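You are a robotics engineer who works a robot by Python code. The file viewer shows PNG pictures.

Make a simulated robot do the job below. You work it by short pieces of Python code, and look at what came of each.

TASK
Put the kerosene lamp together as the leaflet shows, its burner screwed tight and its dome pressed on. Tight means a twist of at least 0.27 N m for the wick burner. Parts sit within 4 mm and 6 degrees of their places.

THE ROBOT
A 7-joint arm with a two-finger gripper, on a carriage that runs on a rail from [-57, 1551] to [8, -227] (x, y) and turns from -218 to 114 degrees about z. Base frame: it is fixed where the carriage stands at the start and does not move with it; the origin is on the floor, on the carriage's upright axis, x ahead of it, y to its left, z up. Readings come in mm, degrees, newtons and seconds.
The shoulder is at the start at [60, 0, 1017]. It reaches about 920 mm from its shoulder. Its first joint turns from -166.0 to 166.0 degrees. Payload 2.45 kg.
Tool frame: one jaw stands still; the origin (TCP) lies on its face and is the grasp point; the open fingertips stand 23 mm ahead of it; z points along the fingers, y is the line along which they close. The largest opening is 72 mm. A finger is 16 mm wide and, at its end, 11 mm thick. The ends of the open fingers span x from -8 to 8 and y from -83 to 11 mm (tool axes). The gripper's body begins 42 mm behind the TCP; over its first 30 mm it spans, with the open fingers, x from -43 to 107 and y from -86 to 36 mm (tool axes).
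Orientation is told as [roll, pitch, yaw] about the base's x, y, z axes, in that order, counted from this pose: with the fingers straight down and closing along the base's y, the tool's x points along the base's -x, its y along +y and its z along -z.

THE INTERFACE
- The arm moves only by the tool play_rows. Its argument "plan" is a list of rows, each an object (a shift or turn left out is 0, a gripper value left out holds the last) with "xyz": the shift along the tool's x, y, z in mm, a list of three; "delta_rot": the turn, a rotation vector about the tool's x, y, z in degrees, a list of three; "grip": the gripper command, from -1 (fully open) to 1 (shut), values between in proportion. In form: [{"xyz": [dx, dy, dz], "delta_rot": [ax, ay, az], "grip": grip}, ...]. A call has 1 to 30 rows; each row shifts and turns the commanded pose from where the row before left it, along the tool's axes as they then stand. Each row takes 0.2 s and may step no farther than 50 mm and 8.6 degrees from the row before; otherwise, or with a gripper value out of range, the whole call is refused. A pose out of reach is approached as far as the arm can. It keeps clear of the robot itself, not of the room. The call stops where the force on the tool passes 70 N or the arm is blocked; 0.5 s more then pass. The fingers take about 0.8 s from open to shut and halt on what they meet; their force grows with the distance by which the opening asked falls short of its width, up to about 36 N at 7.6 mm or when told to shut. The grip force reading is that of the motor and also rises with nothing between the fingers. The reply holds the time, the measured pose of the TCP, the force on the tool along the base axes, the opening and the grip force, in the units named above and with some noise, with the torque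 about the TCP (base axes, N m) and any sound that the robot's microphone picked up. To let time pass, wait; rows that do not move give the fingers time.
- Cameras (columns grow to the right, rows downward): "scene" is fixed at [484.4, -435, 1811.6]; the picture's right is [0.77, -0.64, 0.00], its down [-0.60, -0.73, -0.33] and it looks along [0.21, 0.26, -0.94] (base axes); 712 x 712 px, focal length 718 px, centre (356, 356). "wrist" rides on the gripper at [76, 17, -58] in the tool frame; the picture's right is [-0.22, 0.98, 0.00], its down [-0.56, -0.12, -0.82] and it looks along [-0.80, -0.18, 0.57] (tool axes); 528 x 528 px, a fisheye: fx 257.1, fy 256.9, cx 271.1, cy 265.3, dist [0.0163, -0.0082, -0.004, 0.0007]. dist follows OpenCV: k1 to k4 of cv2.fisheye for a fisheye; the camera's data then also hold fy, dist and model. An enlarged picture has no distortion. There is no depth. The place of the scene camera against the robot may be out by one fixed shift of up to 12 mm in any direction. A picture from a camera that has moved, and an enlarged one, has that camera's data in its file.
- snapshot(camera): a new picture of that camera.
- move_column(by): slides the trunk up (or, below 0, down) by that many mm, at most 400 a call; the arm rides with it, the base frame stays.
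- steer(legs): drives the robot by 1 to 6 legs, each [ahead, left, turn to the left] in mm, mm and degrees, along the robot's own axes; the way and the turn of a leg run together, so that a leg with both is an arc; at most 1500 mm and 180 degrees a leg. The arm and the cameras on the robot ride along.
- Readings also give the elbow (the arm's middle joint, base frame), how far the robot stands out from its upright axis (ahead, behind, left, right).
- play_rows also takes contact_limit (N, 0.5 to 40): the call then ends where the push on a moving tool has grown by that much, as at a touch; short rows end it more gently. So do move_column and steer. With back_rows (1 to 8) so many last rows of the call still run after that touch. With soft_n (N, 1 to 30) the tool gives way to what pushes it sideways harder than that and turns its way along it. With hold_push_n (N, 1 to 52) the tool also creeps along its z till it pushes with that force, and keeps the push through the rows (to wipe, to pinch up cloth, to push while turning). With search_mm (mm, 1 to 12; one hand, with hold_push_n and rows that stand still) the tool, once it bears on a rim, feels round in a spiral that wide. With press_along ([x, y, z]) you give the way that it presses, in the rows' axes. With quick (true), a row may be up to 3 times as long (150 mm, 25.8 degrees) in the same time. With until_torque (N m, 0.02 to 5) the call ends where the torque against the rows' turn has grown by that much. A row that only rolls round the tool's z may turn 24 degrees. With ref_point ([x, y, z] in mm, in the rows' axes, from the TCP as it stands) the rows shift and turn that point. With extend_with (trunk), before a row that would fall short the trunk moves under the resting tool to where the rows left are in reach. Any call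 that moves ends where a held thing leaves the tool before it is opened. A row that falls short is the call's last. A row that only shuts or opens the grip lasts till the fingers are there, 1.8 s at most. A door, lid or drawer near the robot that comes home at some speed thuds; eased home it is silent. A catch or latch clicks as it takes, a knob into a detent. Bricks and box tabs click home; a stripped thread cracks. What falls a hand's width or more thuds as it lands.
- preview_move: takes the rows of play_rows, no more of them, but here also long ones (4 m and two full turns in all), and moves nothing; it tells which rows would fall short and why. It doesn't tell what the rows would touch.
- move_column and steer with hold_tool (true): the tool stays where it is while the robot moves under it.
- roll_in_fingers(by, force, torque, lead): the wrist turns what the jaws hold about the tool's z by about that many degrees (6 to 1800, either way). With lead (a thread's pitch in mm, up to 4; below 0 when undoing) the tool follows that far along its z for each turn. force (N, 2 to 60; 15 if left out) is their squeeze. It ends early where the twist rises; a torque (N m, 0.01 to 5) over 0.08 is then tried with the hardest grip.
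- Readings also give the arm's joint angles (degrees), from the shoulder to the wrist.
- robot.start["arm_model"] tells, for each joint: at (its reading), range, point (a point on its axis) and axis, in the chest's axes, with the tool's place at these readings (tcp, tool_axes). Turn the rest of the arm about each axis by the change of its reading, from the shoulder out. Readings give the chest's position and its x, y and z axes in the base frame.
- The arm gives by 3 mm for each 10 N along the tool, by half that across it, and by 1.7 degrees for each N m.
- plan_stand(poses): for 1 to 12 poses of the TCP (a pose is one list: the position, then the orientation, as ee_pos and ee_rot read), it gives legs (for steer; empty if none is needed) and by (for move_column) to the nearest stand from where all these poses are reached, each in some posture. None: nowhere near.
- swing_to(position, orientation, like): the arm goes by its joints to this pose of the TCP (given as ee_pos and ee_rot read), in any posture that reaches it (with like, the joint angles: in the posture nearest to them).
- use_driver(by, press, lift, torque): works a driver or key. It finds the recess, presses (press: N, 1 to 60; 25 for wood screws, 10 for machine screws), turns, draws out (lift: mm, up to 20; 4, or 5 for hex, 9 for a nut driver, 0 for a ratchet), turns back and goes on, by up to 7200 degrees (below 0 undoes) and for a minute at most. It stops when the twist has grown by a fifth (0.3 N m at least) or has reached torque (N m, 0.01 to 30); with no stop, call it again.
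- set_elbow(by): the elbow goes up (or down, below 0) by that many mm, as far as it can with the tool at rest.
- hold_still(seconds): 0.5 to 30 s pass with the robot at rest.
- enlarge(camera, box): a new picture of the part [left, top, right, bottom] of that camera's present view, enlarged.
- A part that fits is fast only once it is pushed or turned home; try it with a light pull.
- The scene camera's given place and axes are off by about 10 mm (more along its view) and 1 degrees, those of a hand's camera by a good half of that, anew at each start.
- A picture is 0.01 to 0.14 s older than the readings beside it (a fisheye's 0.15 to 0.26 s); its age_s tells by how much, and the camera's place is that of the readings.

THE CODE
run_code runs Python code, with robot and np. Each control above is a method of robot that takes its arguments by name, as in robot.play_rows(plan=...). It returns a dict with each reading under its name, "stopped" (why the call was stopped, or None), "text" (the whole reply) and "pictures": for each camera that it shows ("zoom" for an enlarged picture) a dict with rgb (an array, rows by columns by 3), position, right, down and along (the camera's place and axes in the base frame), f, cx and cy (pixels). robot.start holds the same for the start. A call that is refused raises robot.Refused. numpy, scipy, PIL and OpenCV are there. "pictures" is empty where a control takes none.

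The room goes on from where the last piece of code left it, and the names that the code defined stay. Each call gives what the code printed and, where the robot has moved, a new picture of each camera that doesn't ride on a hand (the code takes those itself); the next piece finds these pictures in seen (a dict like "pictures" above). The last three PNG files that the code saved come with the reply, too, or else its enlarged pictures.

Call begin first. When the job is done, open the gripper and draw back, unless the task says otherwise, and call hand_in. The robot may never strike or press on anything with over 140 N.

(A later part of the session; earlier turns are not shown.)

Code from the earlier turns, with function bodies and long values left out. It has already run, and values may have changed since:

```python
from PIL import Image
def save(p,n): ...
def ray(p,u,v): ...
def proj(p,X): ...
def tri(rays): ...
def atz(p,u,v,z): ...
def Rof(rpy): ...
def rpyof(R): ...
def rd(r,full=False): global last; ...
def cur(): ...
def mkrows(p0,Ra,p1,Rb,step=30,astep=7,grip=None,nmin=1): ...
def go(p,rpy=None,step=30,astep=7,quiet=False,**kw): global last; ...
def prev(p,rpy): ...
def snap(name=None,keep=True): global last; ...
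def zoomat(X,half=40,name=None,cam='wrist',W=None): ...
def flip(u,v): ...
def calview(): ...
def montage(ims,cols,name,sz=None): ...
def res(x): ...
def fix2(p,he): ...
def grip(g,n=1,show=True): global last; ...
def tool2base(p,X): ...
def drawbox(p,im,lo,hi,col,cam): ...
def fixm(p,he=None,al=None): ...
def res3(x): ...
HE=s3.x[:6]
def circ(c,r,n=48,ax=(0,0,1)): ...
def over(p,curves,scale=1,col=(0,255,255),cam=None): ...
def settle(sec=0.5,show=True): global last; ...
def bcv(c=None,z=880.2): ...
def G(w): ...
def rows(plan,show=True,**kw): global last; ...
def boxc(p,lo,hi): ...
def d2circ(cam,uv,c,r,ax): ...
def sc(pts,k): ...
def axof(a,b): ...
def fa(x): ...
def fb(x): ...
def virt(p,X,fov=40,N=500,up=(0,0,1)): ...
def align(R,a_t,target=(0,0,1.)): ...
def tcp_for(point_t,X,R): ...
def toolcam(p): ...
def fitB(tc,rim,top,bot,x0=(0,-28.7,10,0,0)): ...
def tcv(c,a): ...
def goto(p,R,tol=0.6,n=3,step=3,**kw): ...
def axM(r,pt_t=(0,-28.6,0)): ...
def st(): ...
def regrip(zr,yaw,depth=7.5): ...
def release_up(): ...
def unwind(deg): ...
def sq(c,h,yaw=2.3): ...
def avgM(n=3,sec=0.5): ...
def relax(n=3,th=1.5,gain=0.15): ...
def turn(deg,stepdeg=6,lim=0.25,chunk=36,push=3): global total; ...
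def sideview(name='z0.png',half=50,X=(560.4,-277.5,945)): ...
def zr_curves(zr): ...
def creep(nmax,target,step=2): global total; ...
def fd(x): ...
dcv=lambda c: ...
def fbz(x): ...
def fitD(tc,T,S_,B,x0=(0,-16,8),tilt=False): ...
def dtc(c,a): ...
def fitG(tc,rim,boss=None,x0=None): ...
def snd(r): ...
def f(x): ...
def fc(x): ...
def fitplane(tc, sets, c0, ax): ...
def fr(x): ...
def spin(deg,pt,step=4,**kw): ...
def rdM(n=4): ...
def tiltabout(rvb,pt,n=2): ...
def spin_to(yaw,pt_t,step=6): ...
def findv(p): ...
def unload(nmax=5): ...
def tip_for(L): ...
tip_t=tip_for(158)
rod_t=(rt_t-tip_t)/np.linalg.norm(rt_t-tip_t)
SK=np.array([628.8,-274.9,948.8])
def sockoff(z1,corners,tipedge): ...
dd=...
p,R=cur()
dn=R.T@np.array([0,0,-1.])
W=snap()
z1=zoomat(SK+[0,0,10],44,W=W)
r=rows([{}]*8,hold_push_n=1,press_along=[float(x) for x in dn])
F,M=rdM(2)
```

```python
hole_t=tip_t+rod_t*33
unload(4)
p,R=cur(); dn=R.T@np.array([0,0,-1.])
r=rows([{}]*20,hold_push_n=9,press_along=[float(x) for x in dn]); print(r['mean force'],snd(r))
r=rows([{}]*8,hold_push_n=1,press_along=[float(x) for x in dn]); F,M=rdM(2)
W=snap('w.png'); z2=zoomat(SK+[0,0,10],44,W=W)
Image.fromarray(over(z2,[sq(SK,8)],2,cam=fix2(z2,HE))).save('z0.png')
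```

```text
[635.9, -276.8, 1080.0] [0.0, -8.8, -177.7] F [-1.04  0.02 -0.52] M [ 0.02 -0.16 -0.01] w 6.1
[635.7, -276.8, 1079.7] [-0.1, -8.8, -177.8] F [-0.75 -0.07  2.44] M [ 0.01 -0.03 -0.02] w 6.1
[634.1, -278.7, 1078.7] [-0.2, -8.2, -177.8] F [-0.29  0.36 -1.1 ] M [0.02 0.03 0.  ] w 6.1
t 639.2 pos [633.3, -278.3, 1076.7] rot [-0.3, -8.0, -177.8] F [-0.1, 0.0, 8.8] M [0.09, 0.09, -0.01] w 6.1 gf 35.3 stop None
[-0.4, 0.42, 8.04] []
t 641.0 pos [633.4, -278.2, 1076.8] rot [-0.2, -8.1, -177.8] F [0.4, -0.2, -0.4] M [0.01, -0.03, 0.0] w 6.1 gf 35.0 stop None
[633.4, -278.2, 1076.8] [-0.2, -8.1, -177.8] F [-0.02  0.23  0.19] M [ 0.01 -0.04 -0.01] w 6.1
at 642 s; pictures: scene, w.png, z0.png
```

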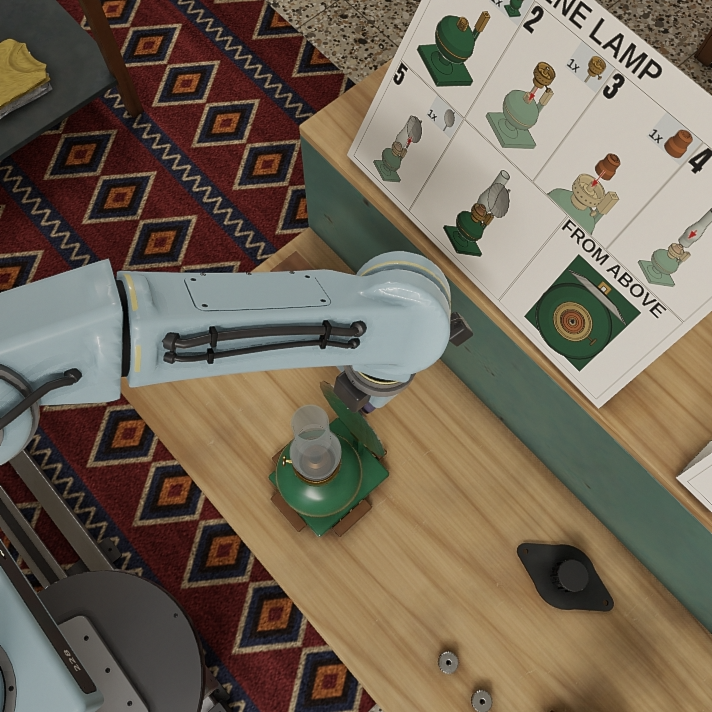

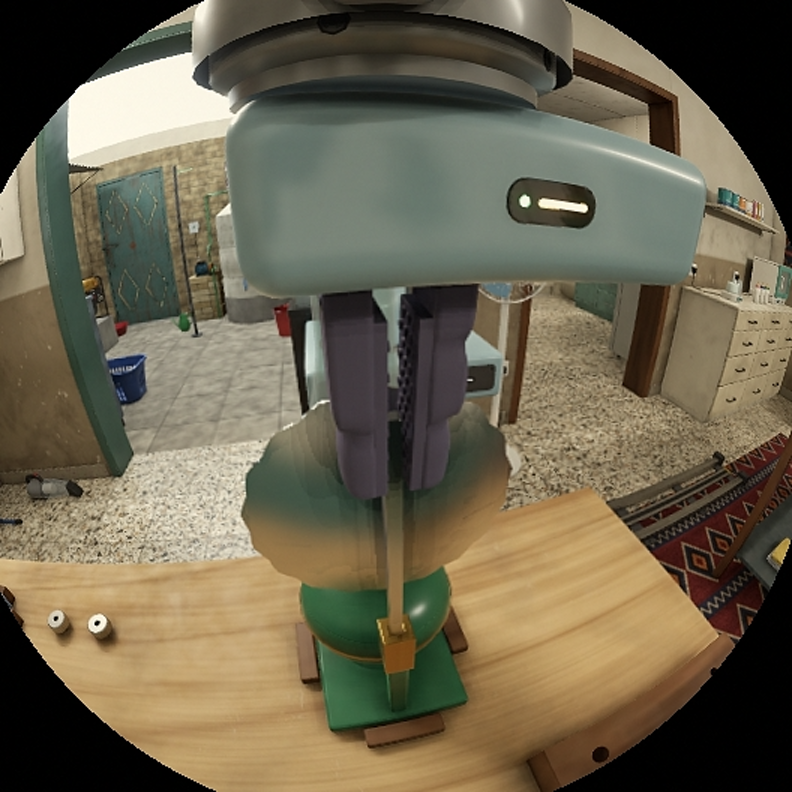

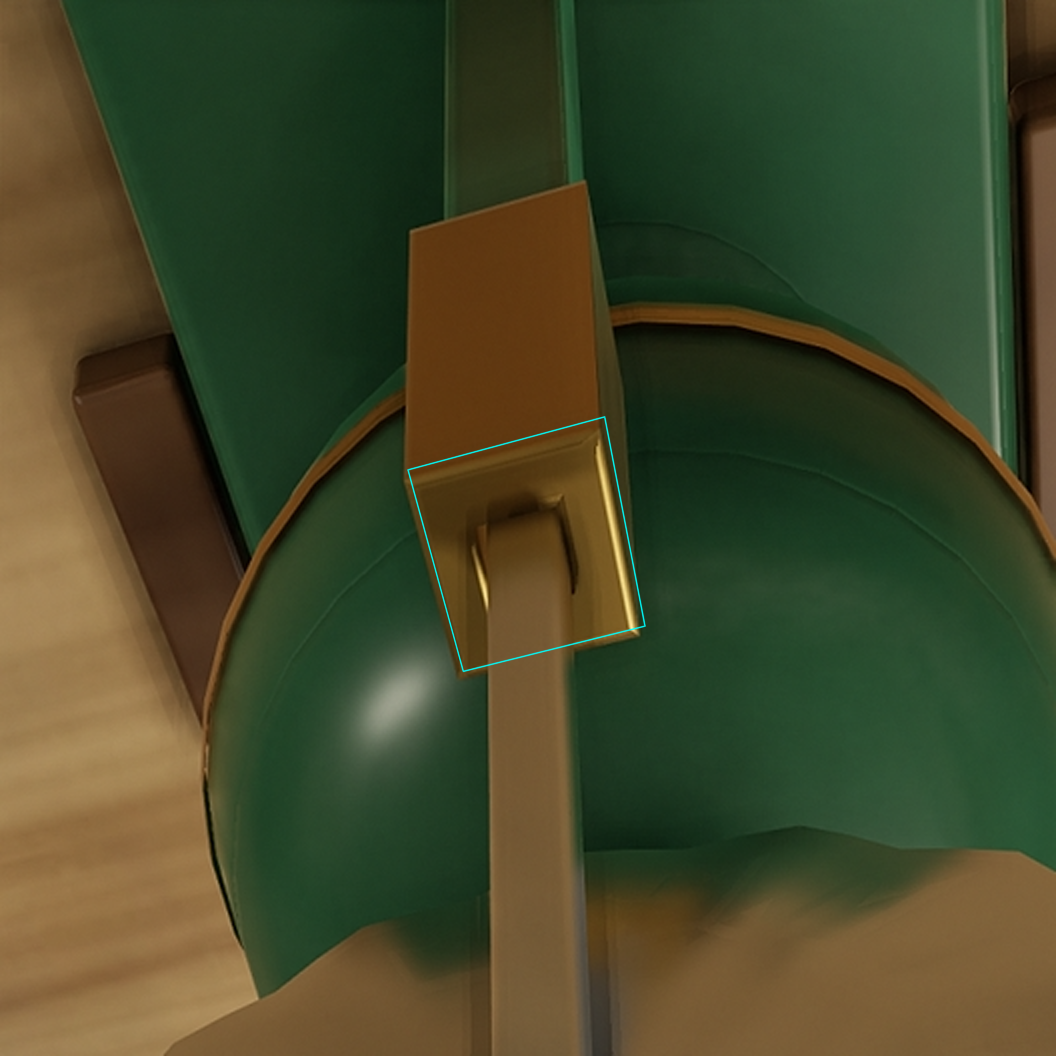

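```python
r=robot.hold_still(seconds=0.5)
print(r['text'])
z=robot.enlarge(camera='scene',box=[250,370,410,545])['pictures']['zoom']
save(z,'z.png')
snap('w.png')
```

```text
clock: 642.6
ee_pos: [633.4, -278.2, 1076.8]
ee_rot: [-0.2, -8.1, -177.8]
ft_force: [0.3, -0.5, 0.5]
mean force: [-0.16, -0.19, 0.13]
moment: [0.02, -0.01, 0.04]
grip_width: 6.1
gripper_force: 34.8
joint angles: [-15.3, 44.8, -39.7, 76.9, -1.6, 90.2, 125.8]
elbow: [372.4, -156.1, 1343.5]
trunk travel left (down, up): [-560.0, 30.0]
robot x, y, heading: [7.0, -211.8, 0.2]
stands out: [742.0, 228.0, 1979.0, 228.0]
chest position: [8.6, -214.5, 1077.7]
chest axes: [[1.0, 0.0033, 0.0], [-0.0033, 1.0, 0.0], [0.0, 0.0, 1.0]]
at 643 s; pictures: scene, z.png, w.png
```

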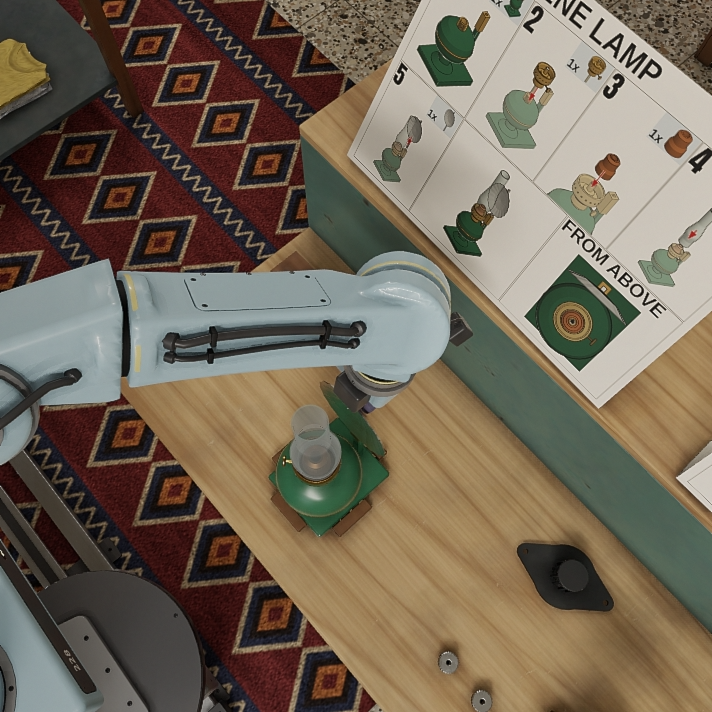

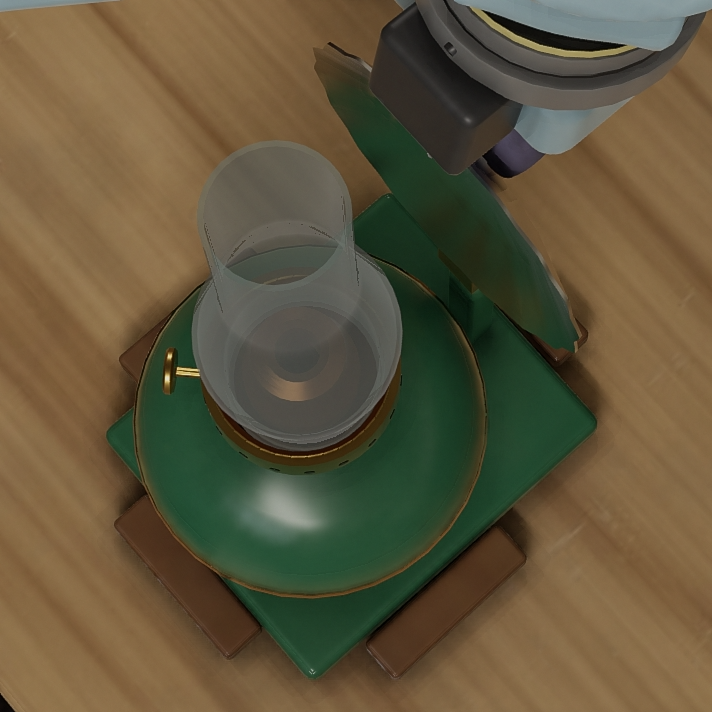

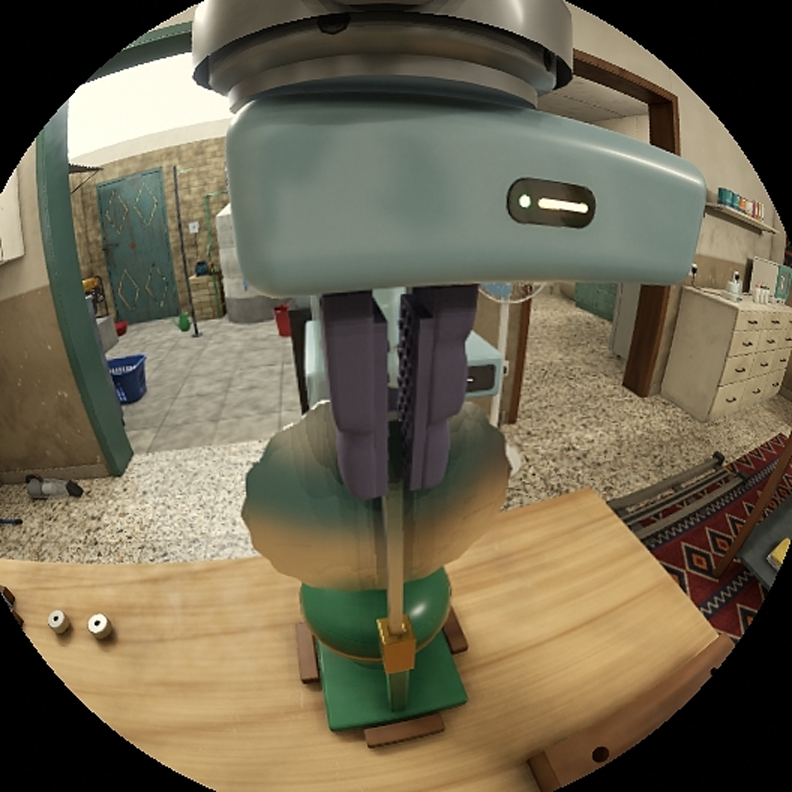

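```python
last=r
r=rows([{'grip':G(22)}])
r=rows([{'xyz':[1,2,0]},{'xyz':[1.5,2.5,0]},{}],contact_limit=4)
print(r['text'])
snap('w.png')
```

```text
t 643.1 pos [634.9, -277.6, 1076.8] rot [-0.2, -8.1, -177.8] F [-0.6, -0.2, -0.1] M [0.02, -0.01, 0.0] w 22.0 gf 0.3 stop None
t 644.1 pos [636.4, -280.6, 1075.9] rot [-0.2, -8.2, -177.8] F [-0.3, -0.4, 0.0] M [0.01, -0.02, -0.02] w 22.0 gf 0.0 stop None
clock: 644.1
ee_pos: [636.4, -280.6, 1075.9]
ee_rot: [-0.2, -8.2, -177.8]
ft_force: [-0.3, -0.4, 0.0]
moment: [0.01, -0.02, -0.02]
grip_width: 22.0
gripper_force: 0.0
joint angles: [-14.7, 45.3, -39.5, 75.9, -1.7, 90.8, 125.4]
elbow: [374.7, -157.6, 1342.7]
joints allow a turn about the tool's z of: [120.0, -340.0]
trunk travel left (down, up): [-560.0, 30.0]
robot x, y, heading: [7.0, -211.8, 0.2]
stands out: [745.0, 228.0, 1979.0, 228.0]
chest position: [8.6, -214.6, 1077.7]
chest axes: [[1.0, 0.0033, -0.0001], [-0.0033, 1.0, 0.0], [0.0001, 0.0, 1.0]]
at 644 s; pictures: scene, w.png
```

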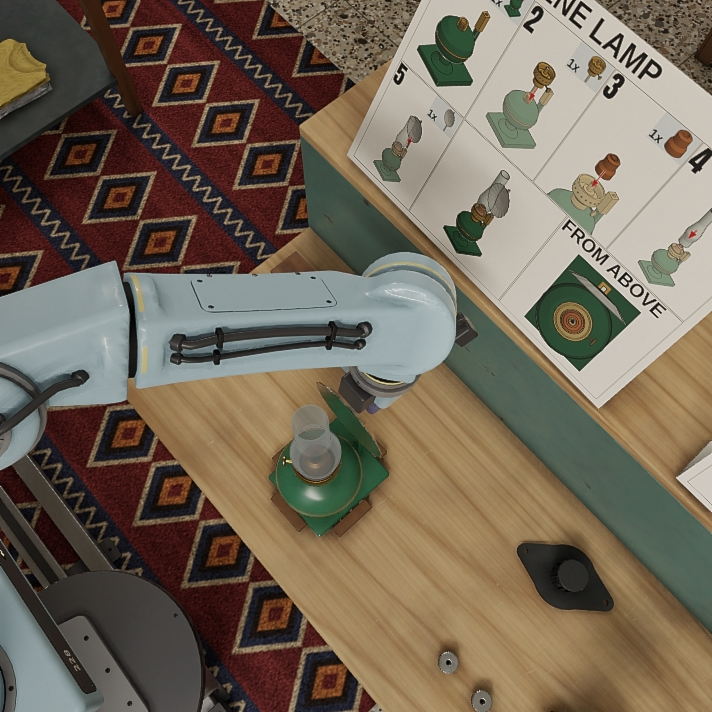

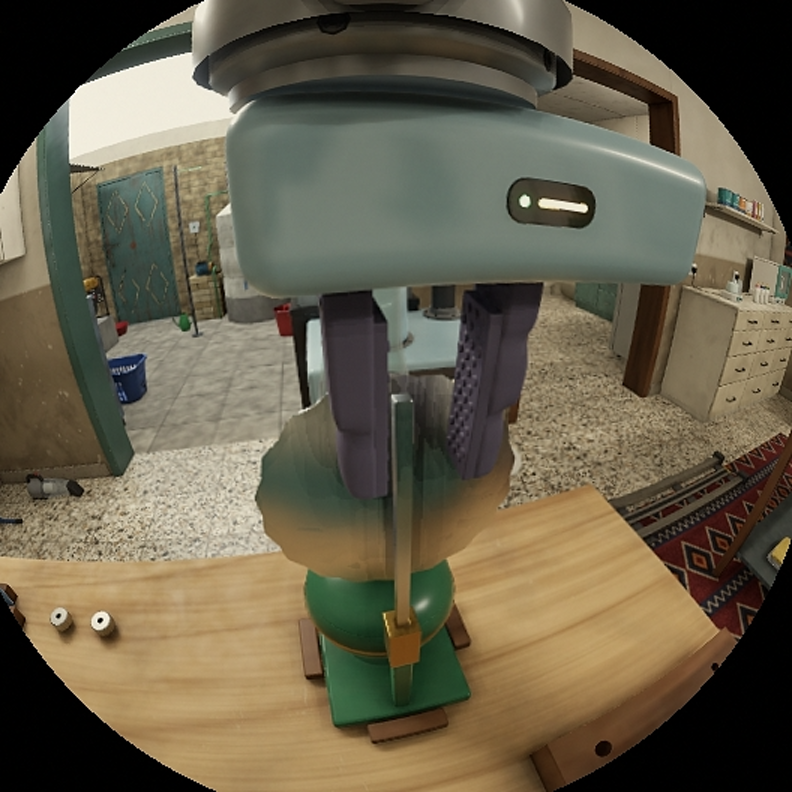

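```python
r=rows([{'xyz':[2,0.5,-3]},{'xyz':[2,0.5,-5]},{'xyz':[2,0,-5]},{'xyz':[2,0,-5]},{'xyz':[1,0,-10]},{'xyz':[1,0,-10]},{'xyz':[0,0,-10]}],contact_limit=3)
print(snd(r))
snap('w.png')
z=robot.enlarge(camera='scene',box=[250,370,410,545])['pictures']['zoom']
save(z,'z.png')
```

```text
t 646.6 pos [653.3, -282.1, 1123.4] rot [-0.2, -8.3, -177.8] F [-0.9, 0.5, -0.2] M [-0.02, -0.03, 0.0] w 22.0 gf 0.0 stop None
[]
at 647 s; pictures: scene, w.png, z.png
```

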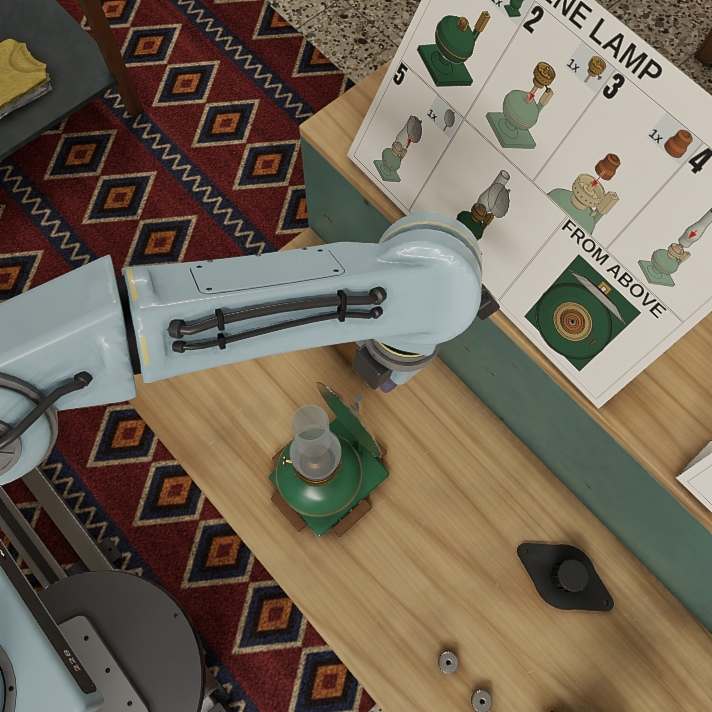

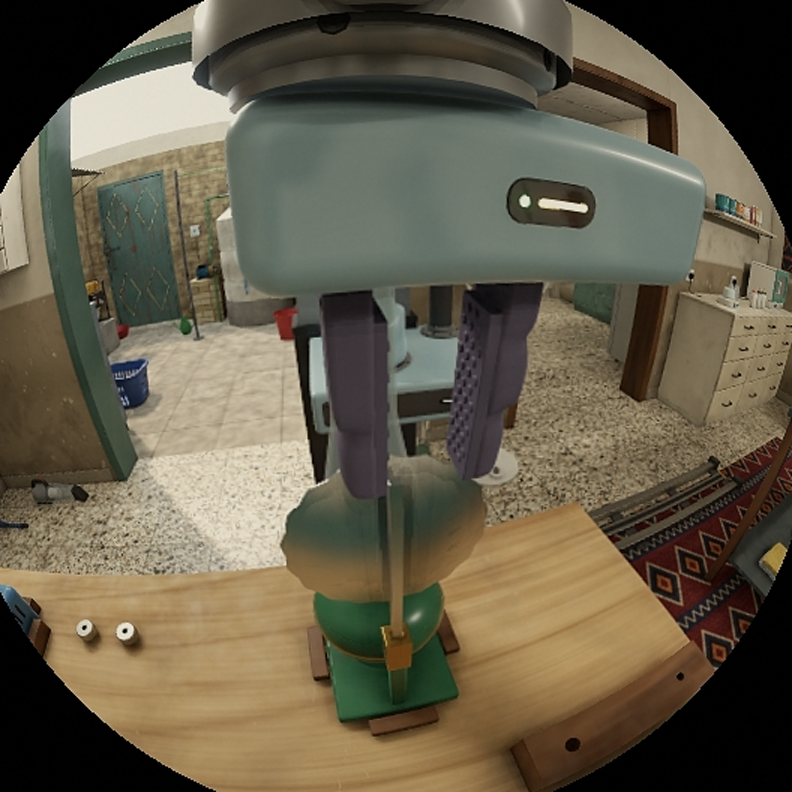

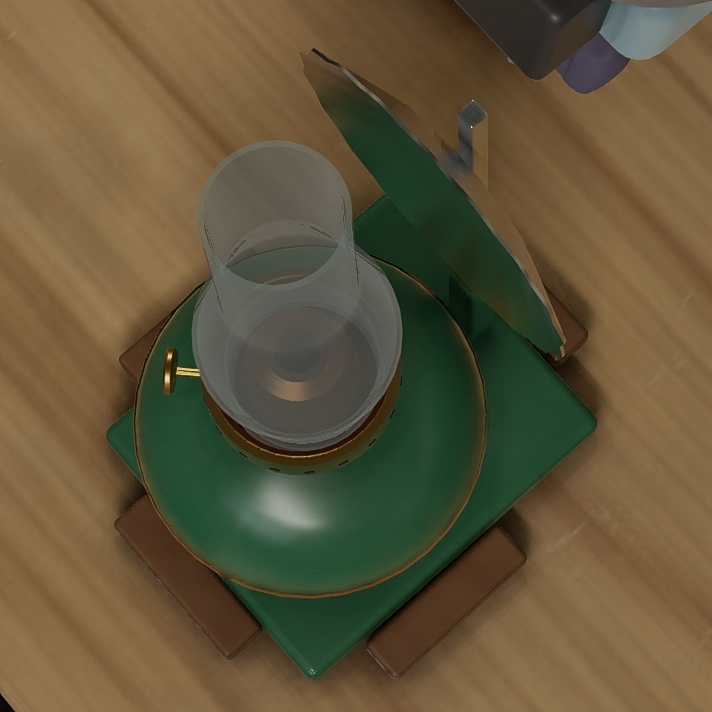

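```python
r=go([655,-280,1205],step=20,contact_limit=5)
print(robot.preview_move(plan=mkrows(*cur(),np.array([640,-110,1205.]),cur()[1],30,7))['text'])
r=go([640,-110,1205],step=25)
snap('w.png')
z=robot.enlarge(camera='scene',box=[250,370,410,545])['pictures']['zoom']
save(z,'z.png')
```

```text
t 650.2 pos [655.0, -278.1, 1204.4] rot [-0.2, -8.1, -177.6] F [-0.1, 0.7, 0.6] M [-0.01, -0.01, 0.0] w 22.0 gf 0.0 stop None
every row is in reach
t 652.1 pos [640.4, -110.1, 1202.7] rot [-0.2, -8.1, -177.6] F [0.5, -0.7, 0.5] M [-0.01, -0.03, 0.04] w 22.0 gf 0.0 stop None
at 652 s; pictures: scene, w.png, z.png
```

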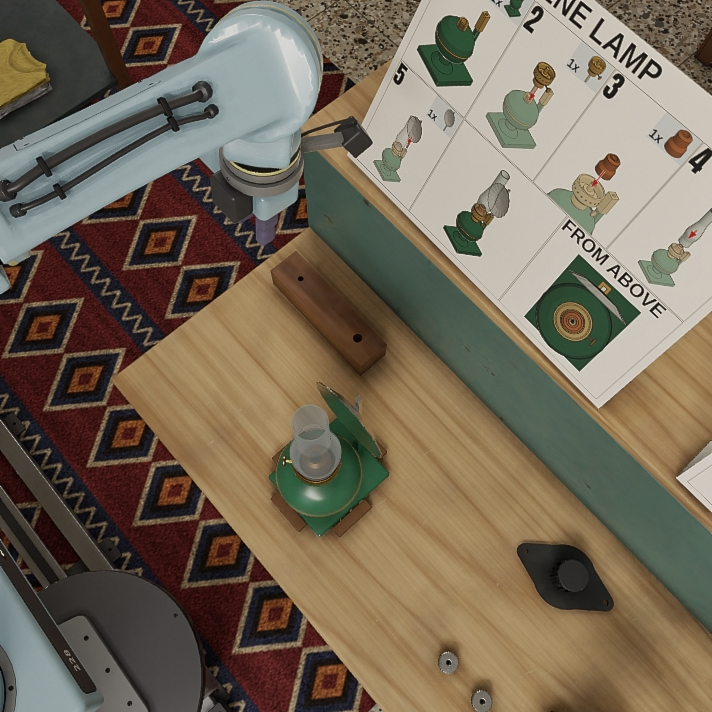

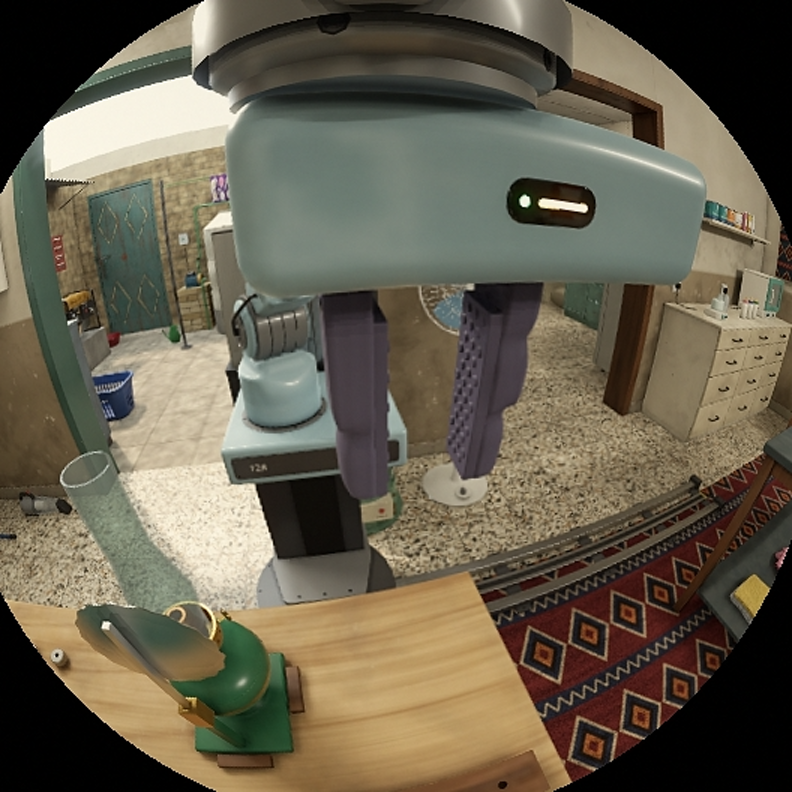

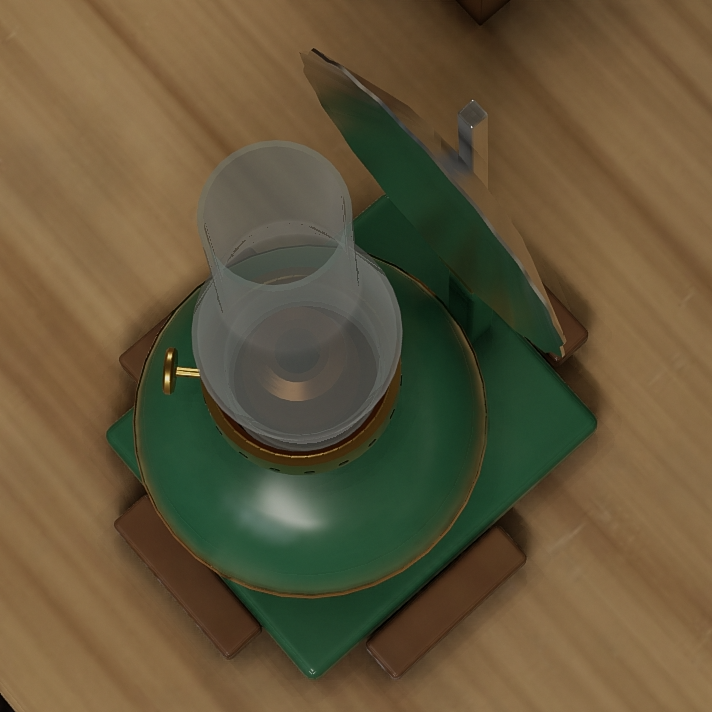

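```python
r=rows([{'grip':-1}])
r=go([620,-80,1200],[0,0,-90],step=25)
r=go([615,-100,1080],[0,0,-90],step=20,contact_limit=5)
settle(0.6)
W=robot.snapshot(camera='wrist')['pictures']['wrist']
snap('w.png')
z=robot.enlarge(camera='scene',box=[360,90,660,390])['pictures']['zoom']
save(z,'z.png')
```

```text
t 652.8 pos [640.4, -109.8, 1202.7] rot [-0.2, -8.1, -177.6] F [-0.1, 0.4, 0.4] M [0.0, 0.01, 0.0] w 71.4 gf 0.0 stop None
t 655.8 pos [621.7, -81.5, 1201.0] rot [-0.2, -0.6, -89.9] F [-0.3, 0.5, 0.3] M [0.02, 0.04, 0.02] w 71.4 gf 0.1 stop None
t 661.0 pos [614.8, -98.5, 1078.4] rot [0.5, 0.3, -90.1] F [-0.3, 0.3, -0.5] M [-0.02, 0.0, -0.01] w 71.4 gf 0.1 stop None
  settled [614.5, -98.4, 1078.8] [0.5, 0.3, -90.1] Fm [-0.09, 0.19, 0.06] M [-0.03, -0.02, -0.01] w 71.4 gf 0.1
at 662 s; pictures: scene, w.png, z.png
```

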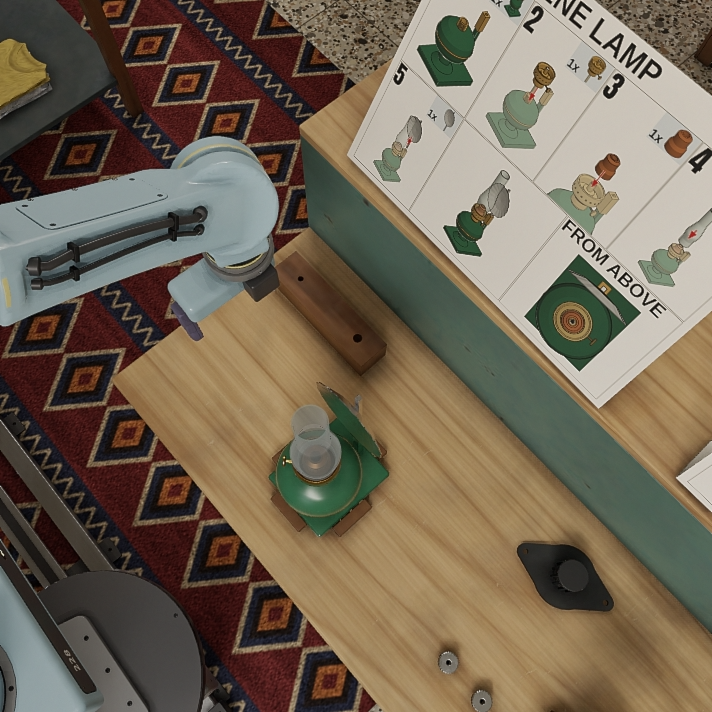

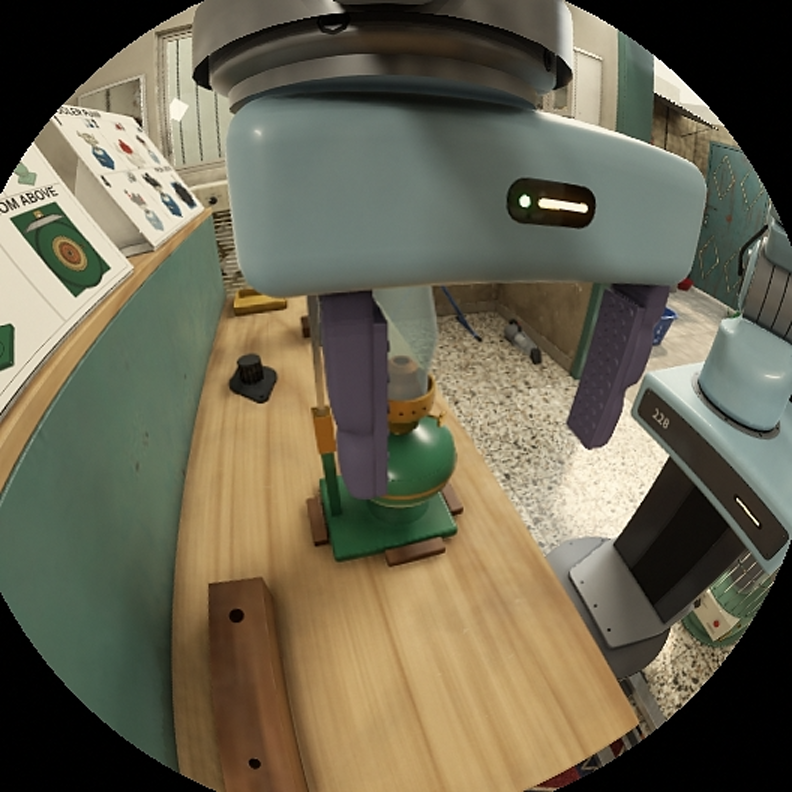

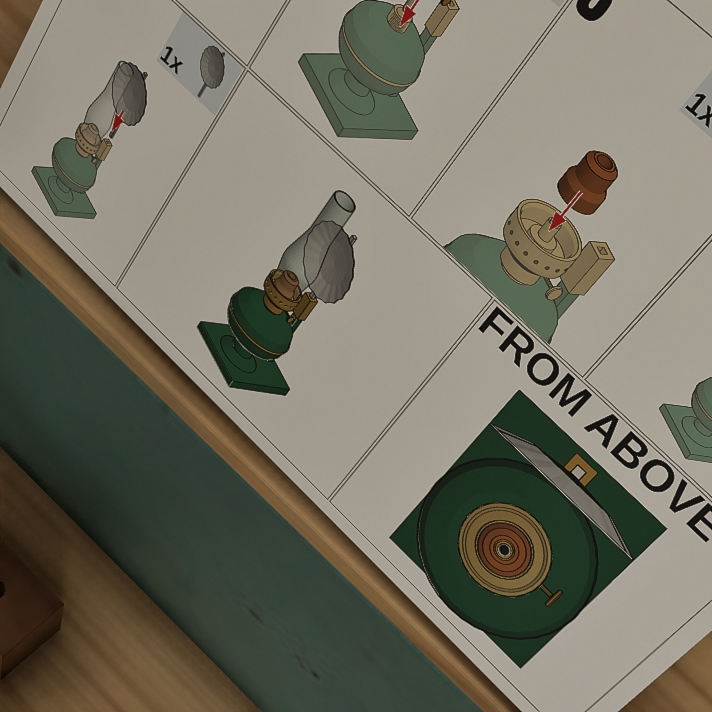

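```python
from scipy.spatial.transform import Rotation as Rot_
Rt=Rof([0,0,-90])@Rot_.from_rotvec([0,np.radians(-60),0]).as_matrix()
print(np.round(Rt,2))
pl=mkrows(*cur(),np.array([590,-100,1085.]),Rt,20,6)
t=robot.preview_move(plan=pl)['text']; print(t)
if 'every row is in reach' in t:
    r=go([590,-100,1085],Rt,step=20,astep=6,contact_limit=6)
    settle(0.6)
    W=snap('w.png')
    z=zoomat([595,-277,1020],half=120,W=W)
    v=virt(z,[595,-277,1020],fov=52,N=900)
    Image.fromarray(over(v,[[np.array([560,-277,880.]),np.array([560,-277,1160.])],[np.array([628.6,-274.5,900.]),np.array([628.6,-274.5,1090.])]])).save('v.png')
```

```text
[[-0.    1.    0.  ]
 [ 0.5   0.   -0.87]
 [-0.87  0.   -0.5 ]]
every row is in reach
t 664.3 pos [588.5, -100.6, 1086.0] rot [-0.3, -60.0, -89.7] F [0.1, -0.8, 0.3] M [0.0, 0.01, -0.03] w 71.4 gf 0.1 stop None
  settled [588.6, -100.4, 1085.7] [-0.5, -59.8, -89.6] Fm [0.12, -0.12, -0.06] M [0.01, 0.02, -0.02] w 71.4 gf 0.0
at 665 s; pictures: scene, w.png, v.png
```

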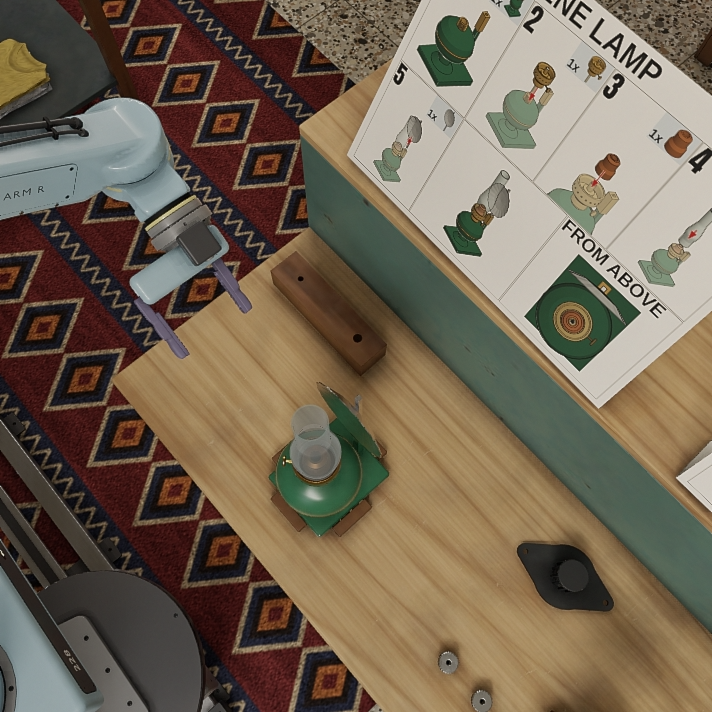

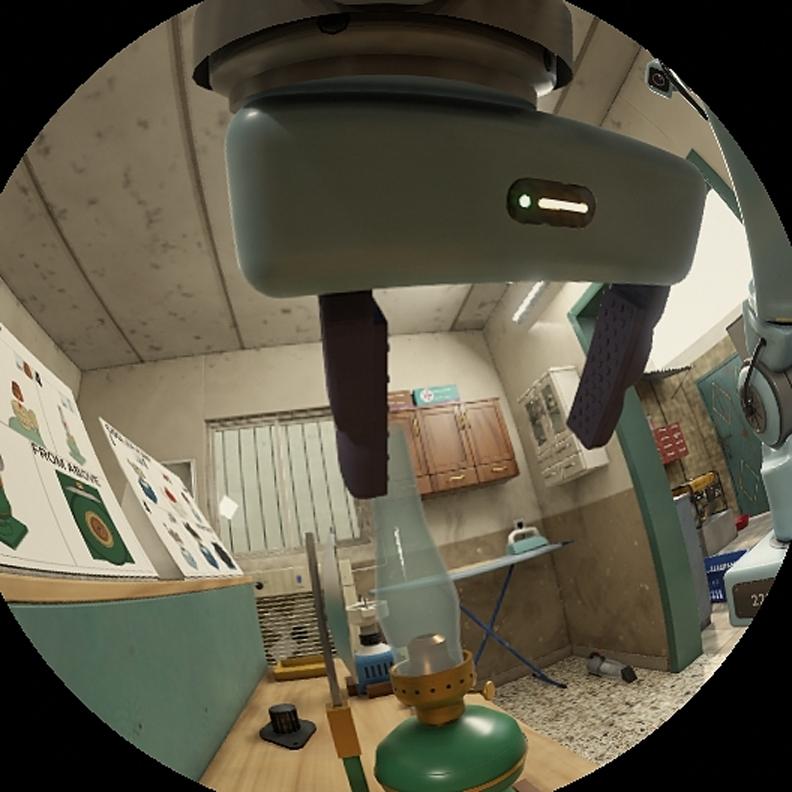

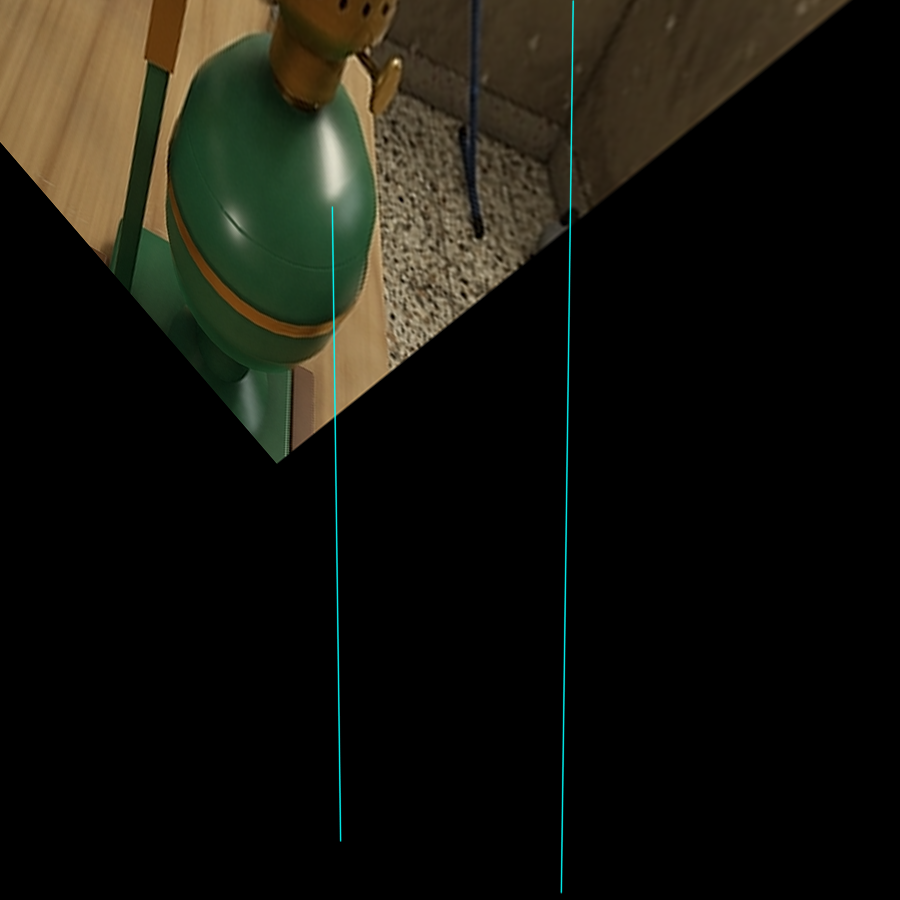

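```python
zz={k:v for k,v in z.items() if k not in('ee_pos','ee_rot')}
v=virt(zz,[595,-277,1020],fov=52,N=900)
Image.fromarray(over(v,[[np.array([560,-277,880.]),np.array([560,-277,1160.])],[np.array([628.6,-274.5,900.]),np.array([628.6,-274.5,1090.])]])).save('v.png')
z2=zoomat([600,-277,985],half=65,W=W)
zz2={k:v for k,v in z2.items() if k not in('ee_pos','ee_rot')}
v2=virt(zz2,[600,-277,985],fov=30,N=900)
Image.fromarray(v2['rgb']).save('v2.png')
```

```text
at 665 s; pictures: v.png, v2.png
```

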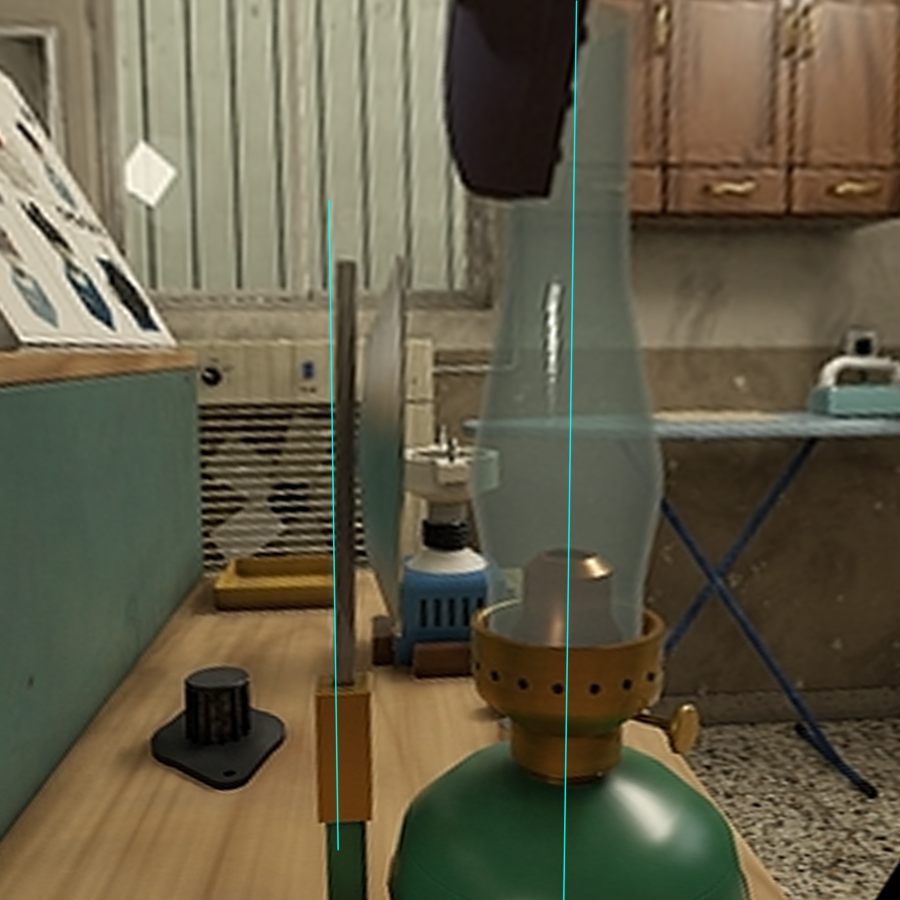

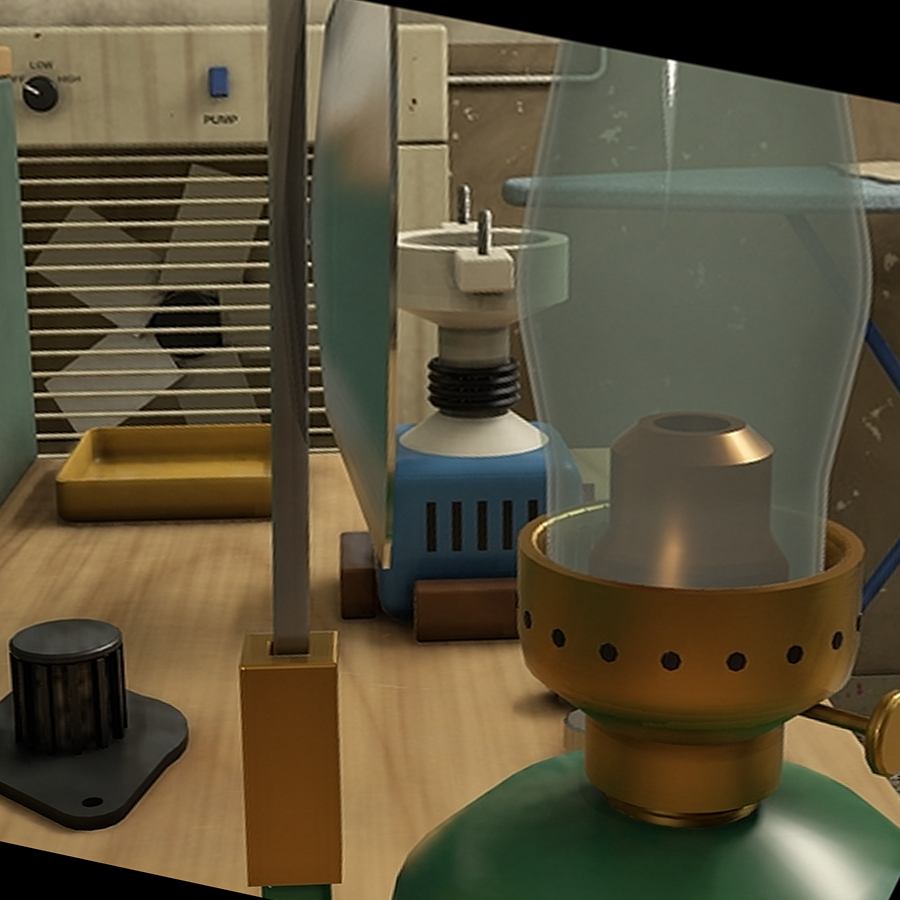

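```python
r=go([540,-40,1200],[0,-20,-90],step=25,astep=6)
r=robot.hold_still(seconds=3); print(r['text'])
Sn=robot.snapshot(camera='scene')['pictures']['scene']
S0=robot.start['pictures']['scene']
Image.fromarray(np.hstack([np.asarray(S0['rgb']),np.asarray(Sn['rgb'])])).save('cmp.png')
z=robot.enlarge(camera='scene',box=[250,370,410,545])['pictures']['zoom']
save(z,'z.png')
```

```text
t 666.8 pos [542.4, -38.3, 1200.0] rot [-0.2, -20.3, -90.0] F [-0.8, -0.5, -0.9] M [-0.01, 0.06, -0.01] w 71.4 gf 0.0 stop None
clock: 669.8
ee_pos: [542.2, -38.5, 1200.3]
ee_rot: [-0.2, -20.3, -90.0]
ft_force: [0.0, -0.3, 0.8]
mean force: [0.07, 0.21, 0.06]
moment: [0.0, -0.01, -0.01]
grip_width: 71.4
gripper_force: 0.0
joint angles: [-48.4, 28.6, -34.3, 81.3, -33.3, 96.8, 78.3]
elbow: [229.9, -63.3, 1418.5]
trunk travel left (down, up): [-560.0, 30.0]
robot x, y, heading: [7.0, -211.8, 0.2]
stands out: [587.0, 228.0, 1979.0, 228.0]
chest position: [8.6, -214.5, 1077.7]
chest axes: [[1.0, 0.0033, 0.0], [-0.0033, 1.0, 0.0], [0.0, 0.0, 1.0]]
at 670 s; pictures: scene, cmp.png, z.png
```

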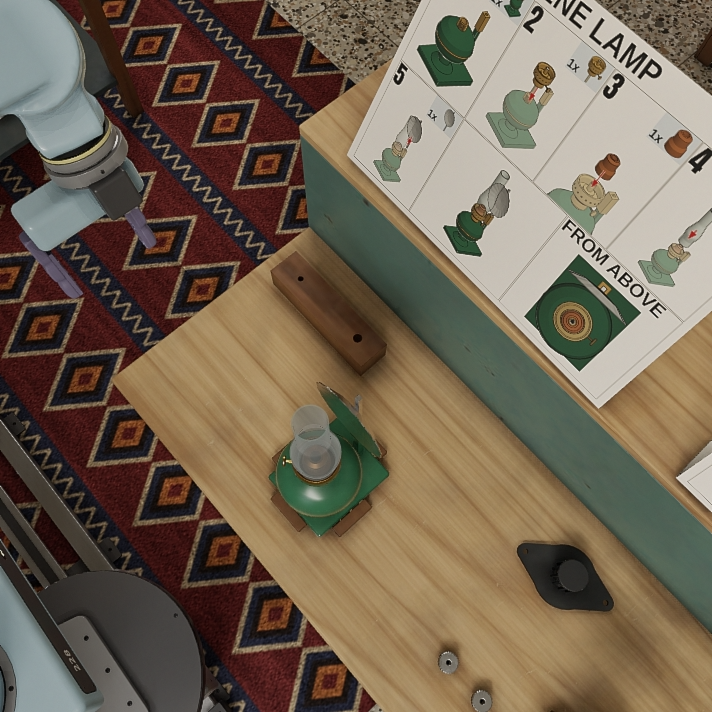

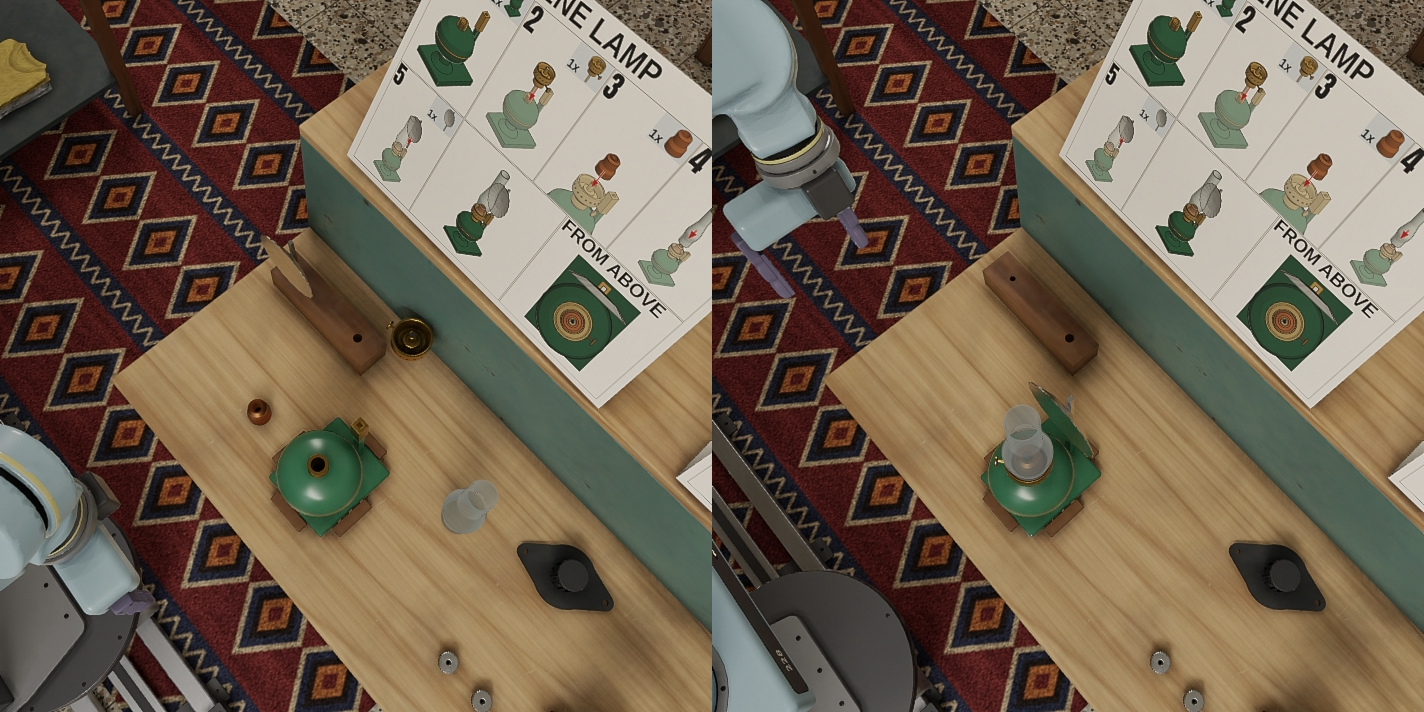

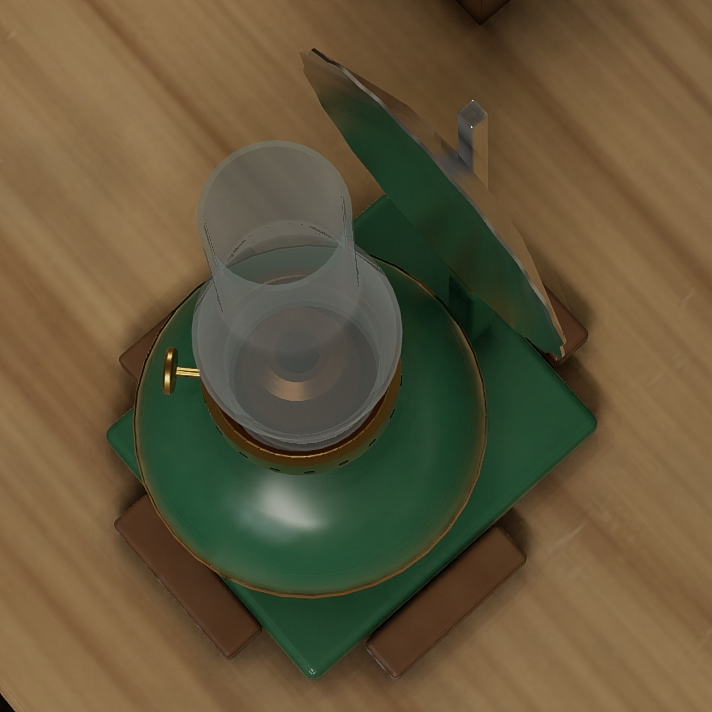

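Request:
hand_in()

```text
Handed in.
```

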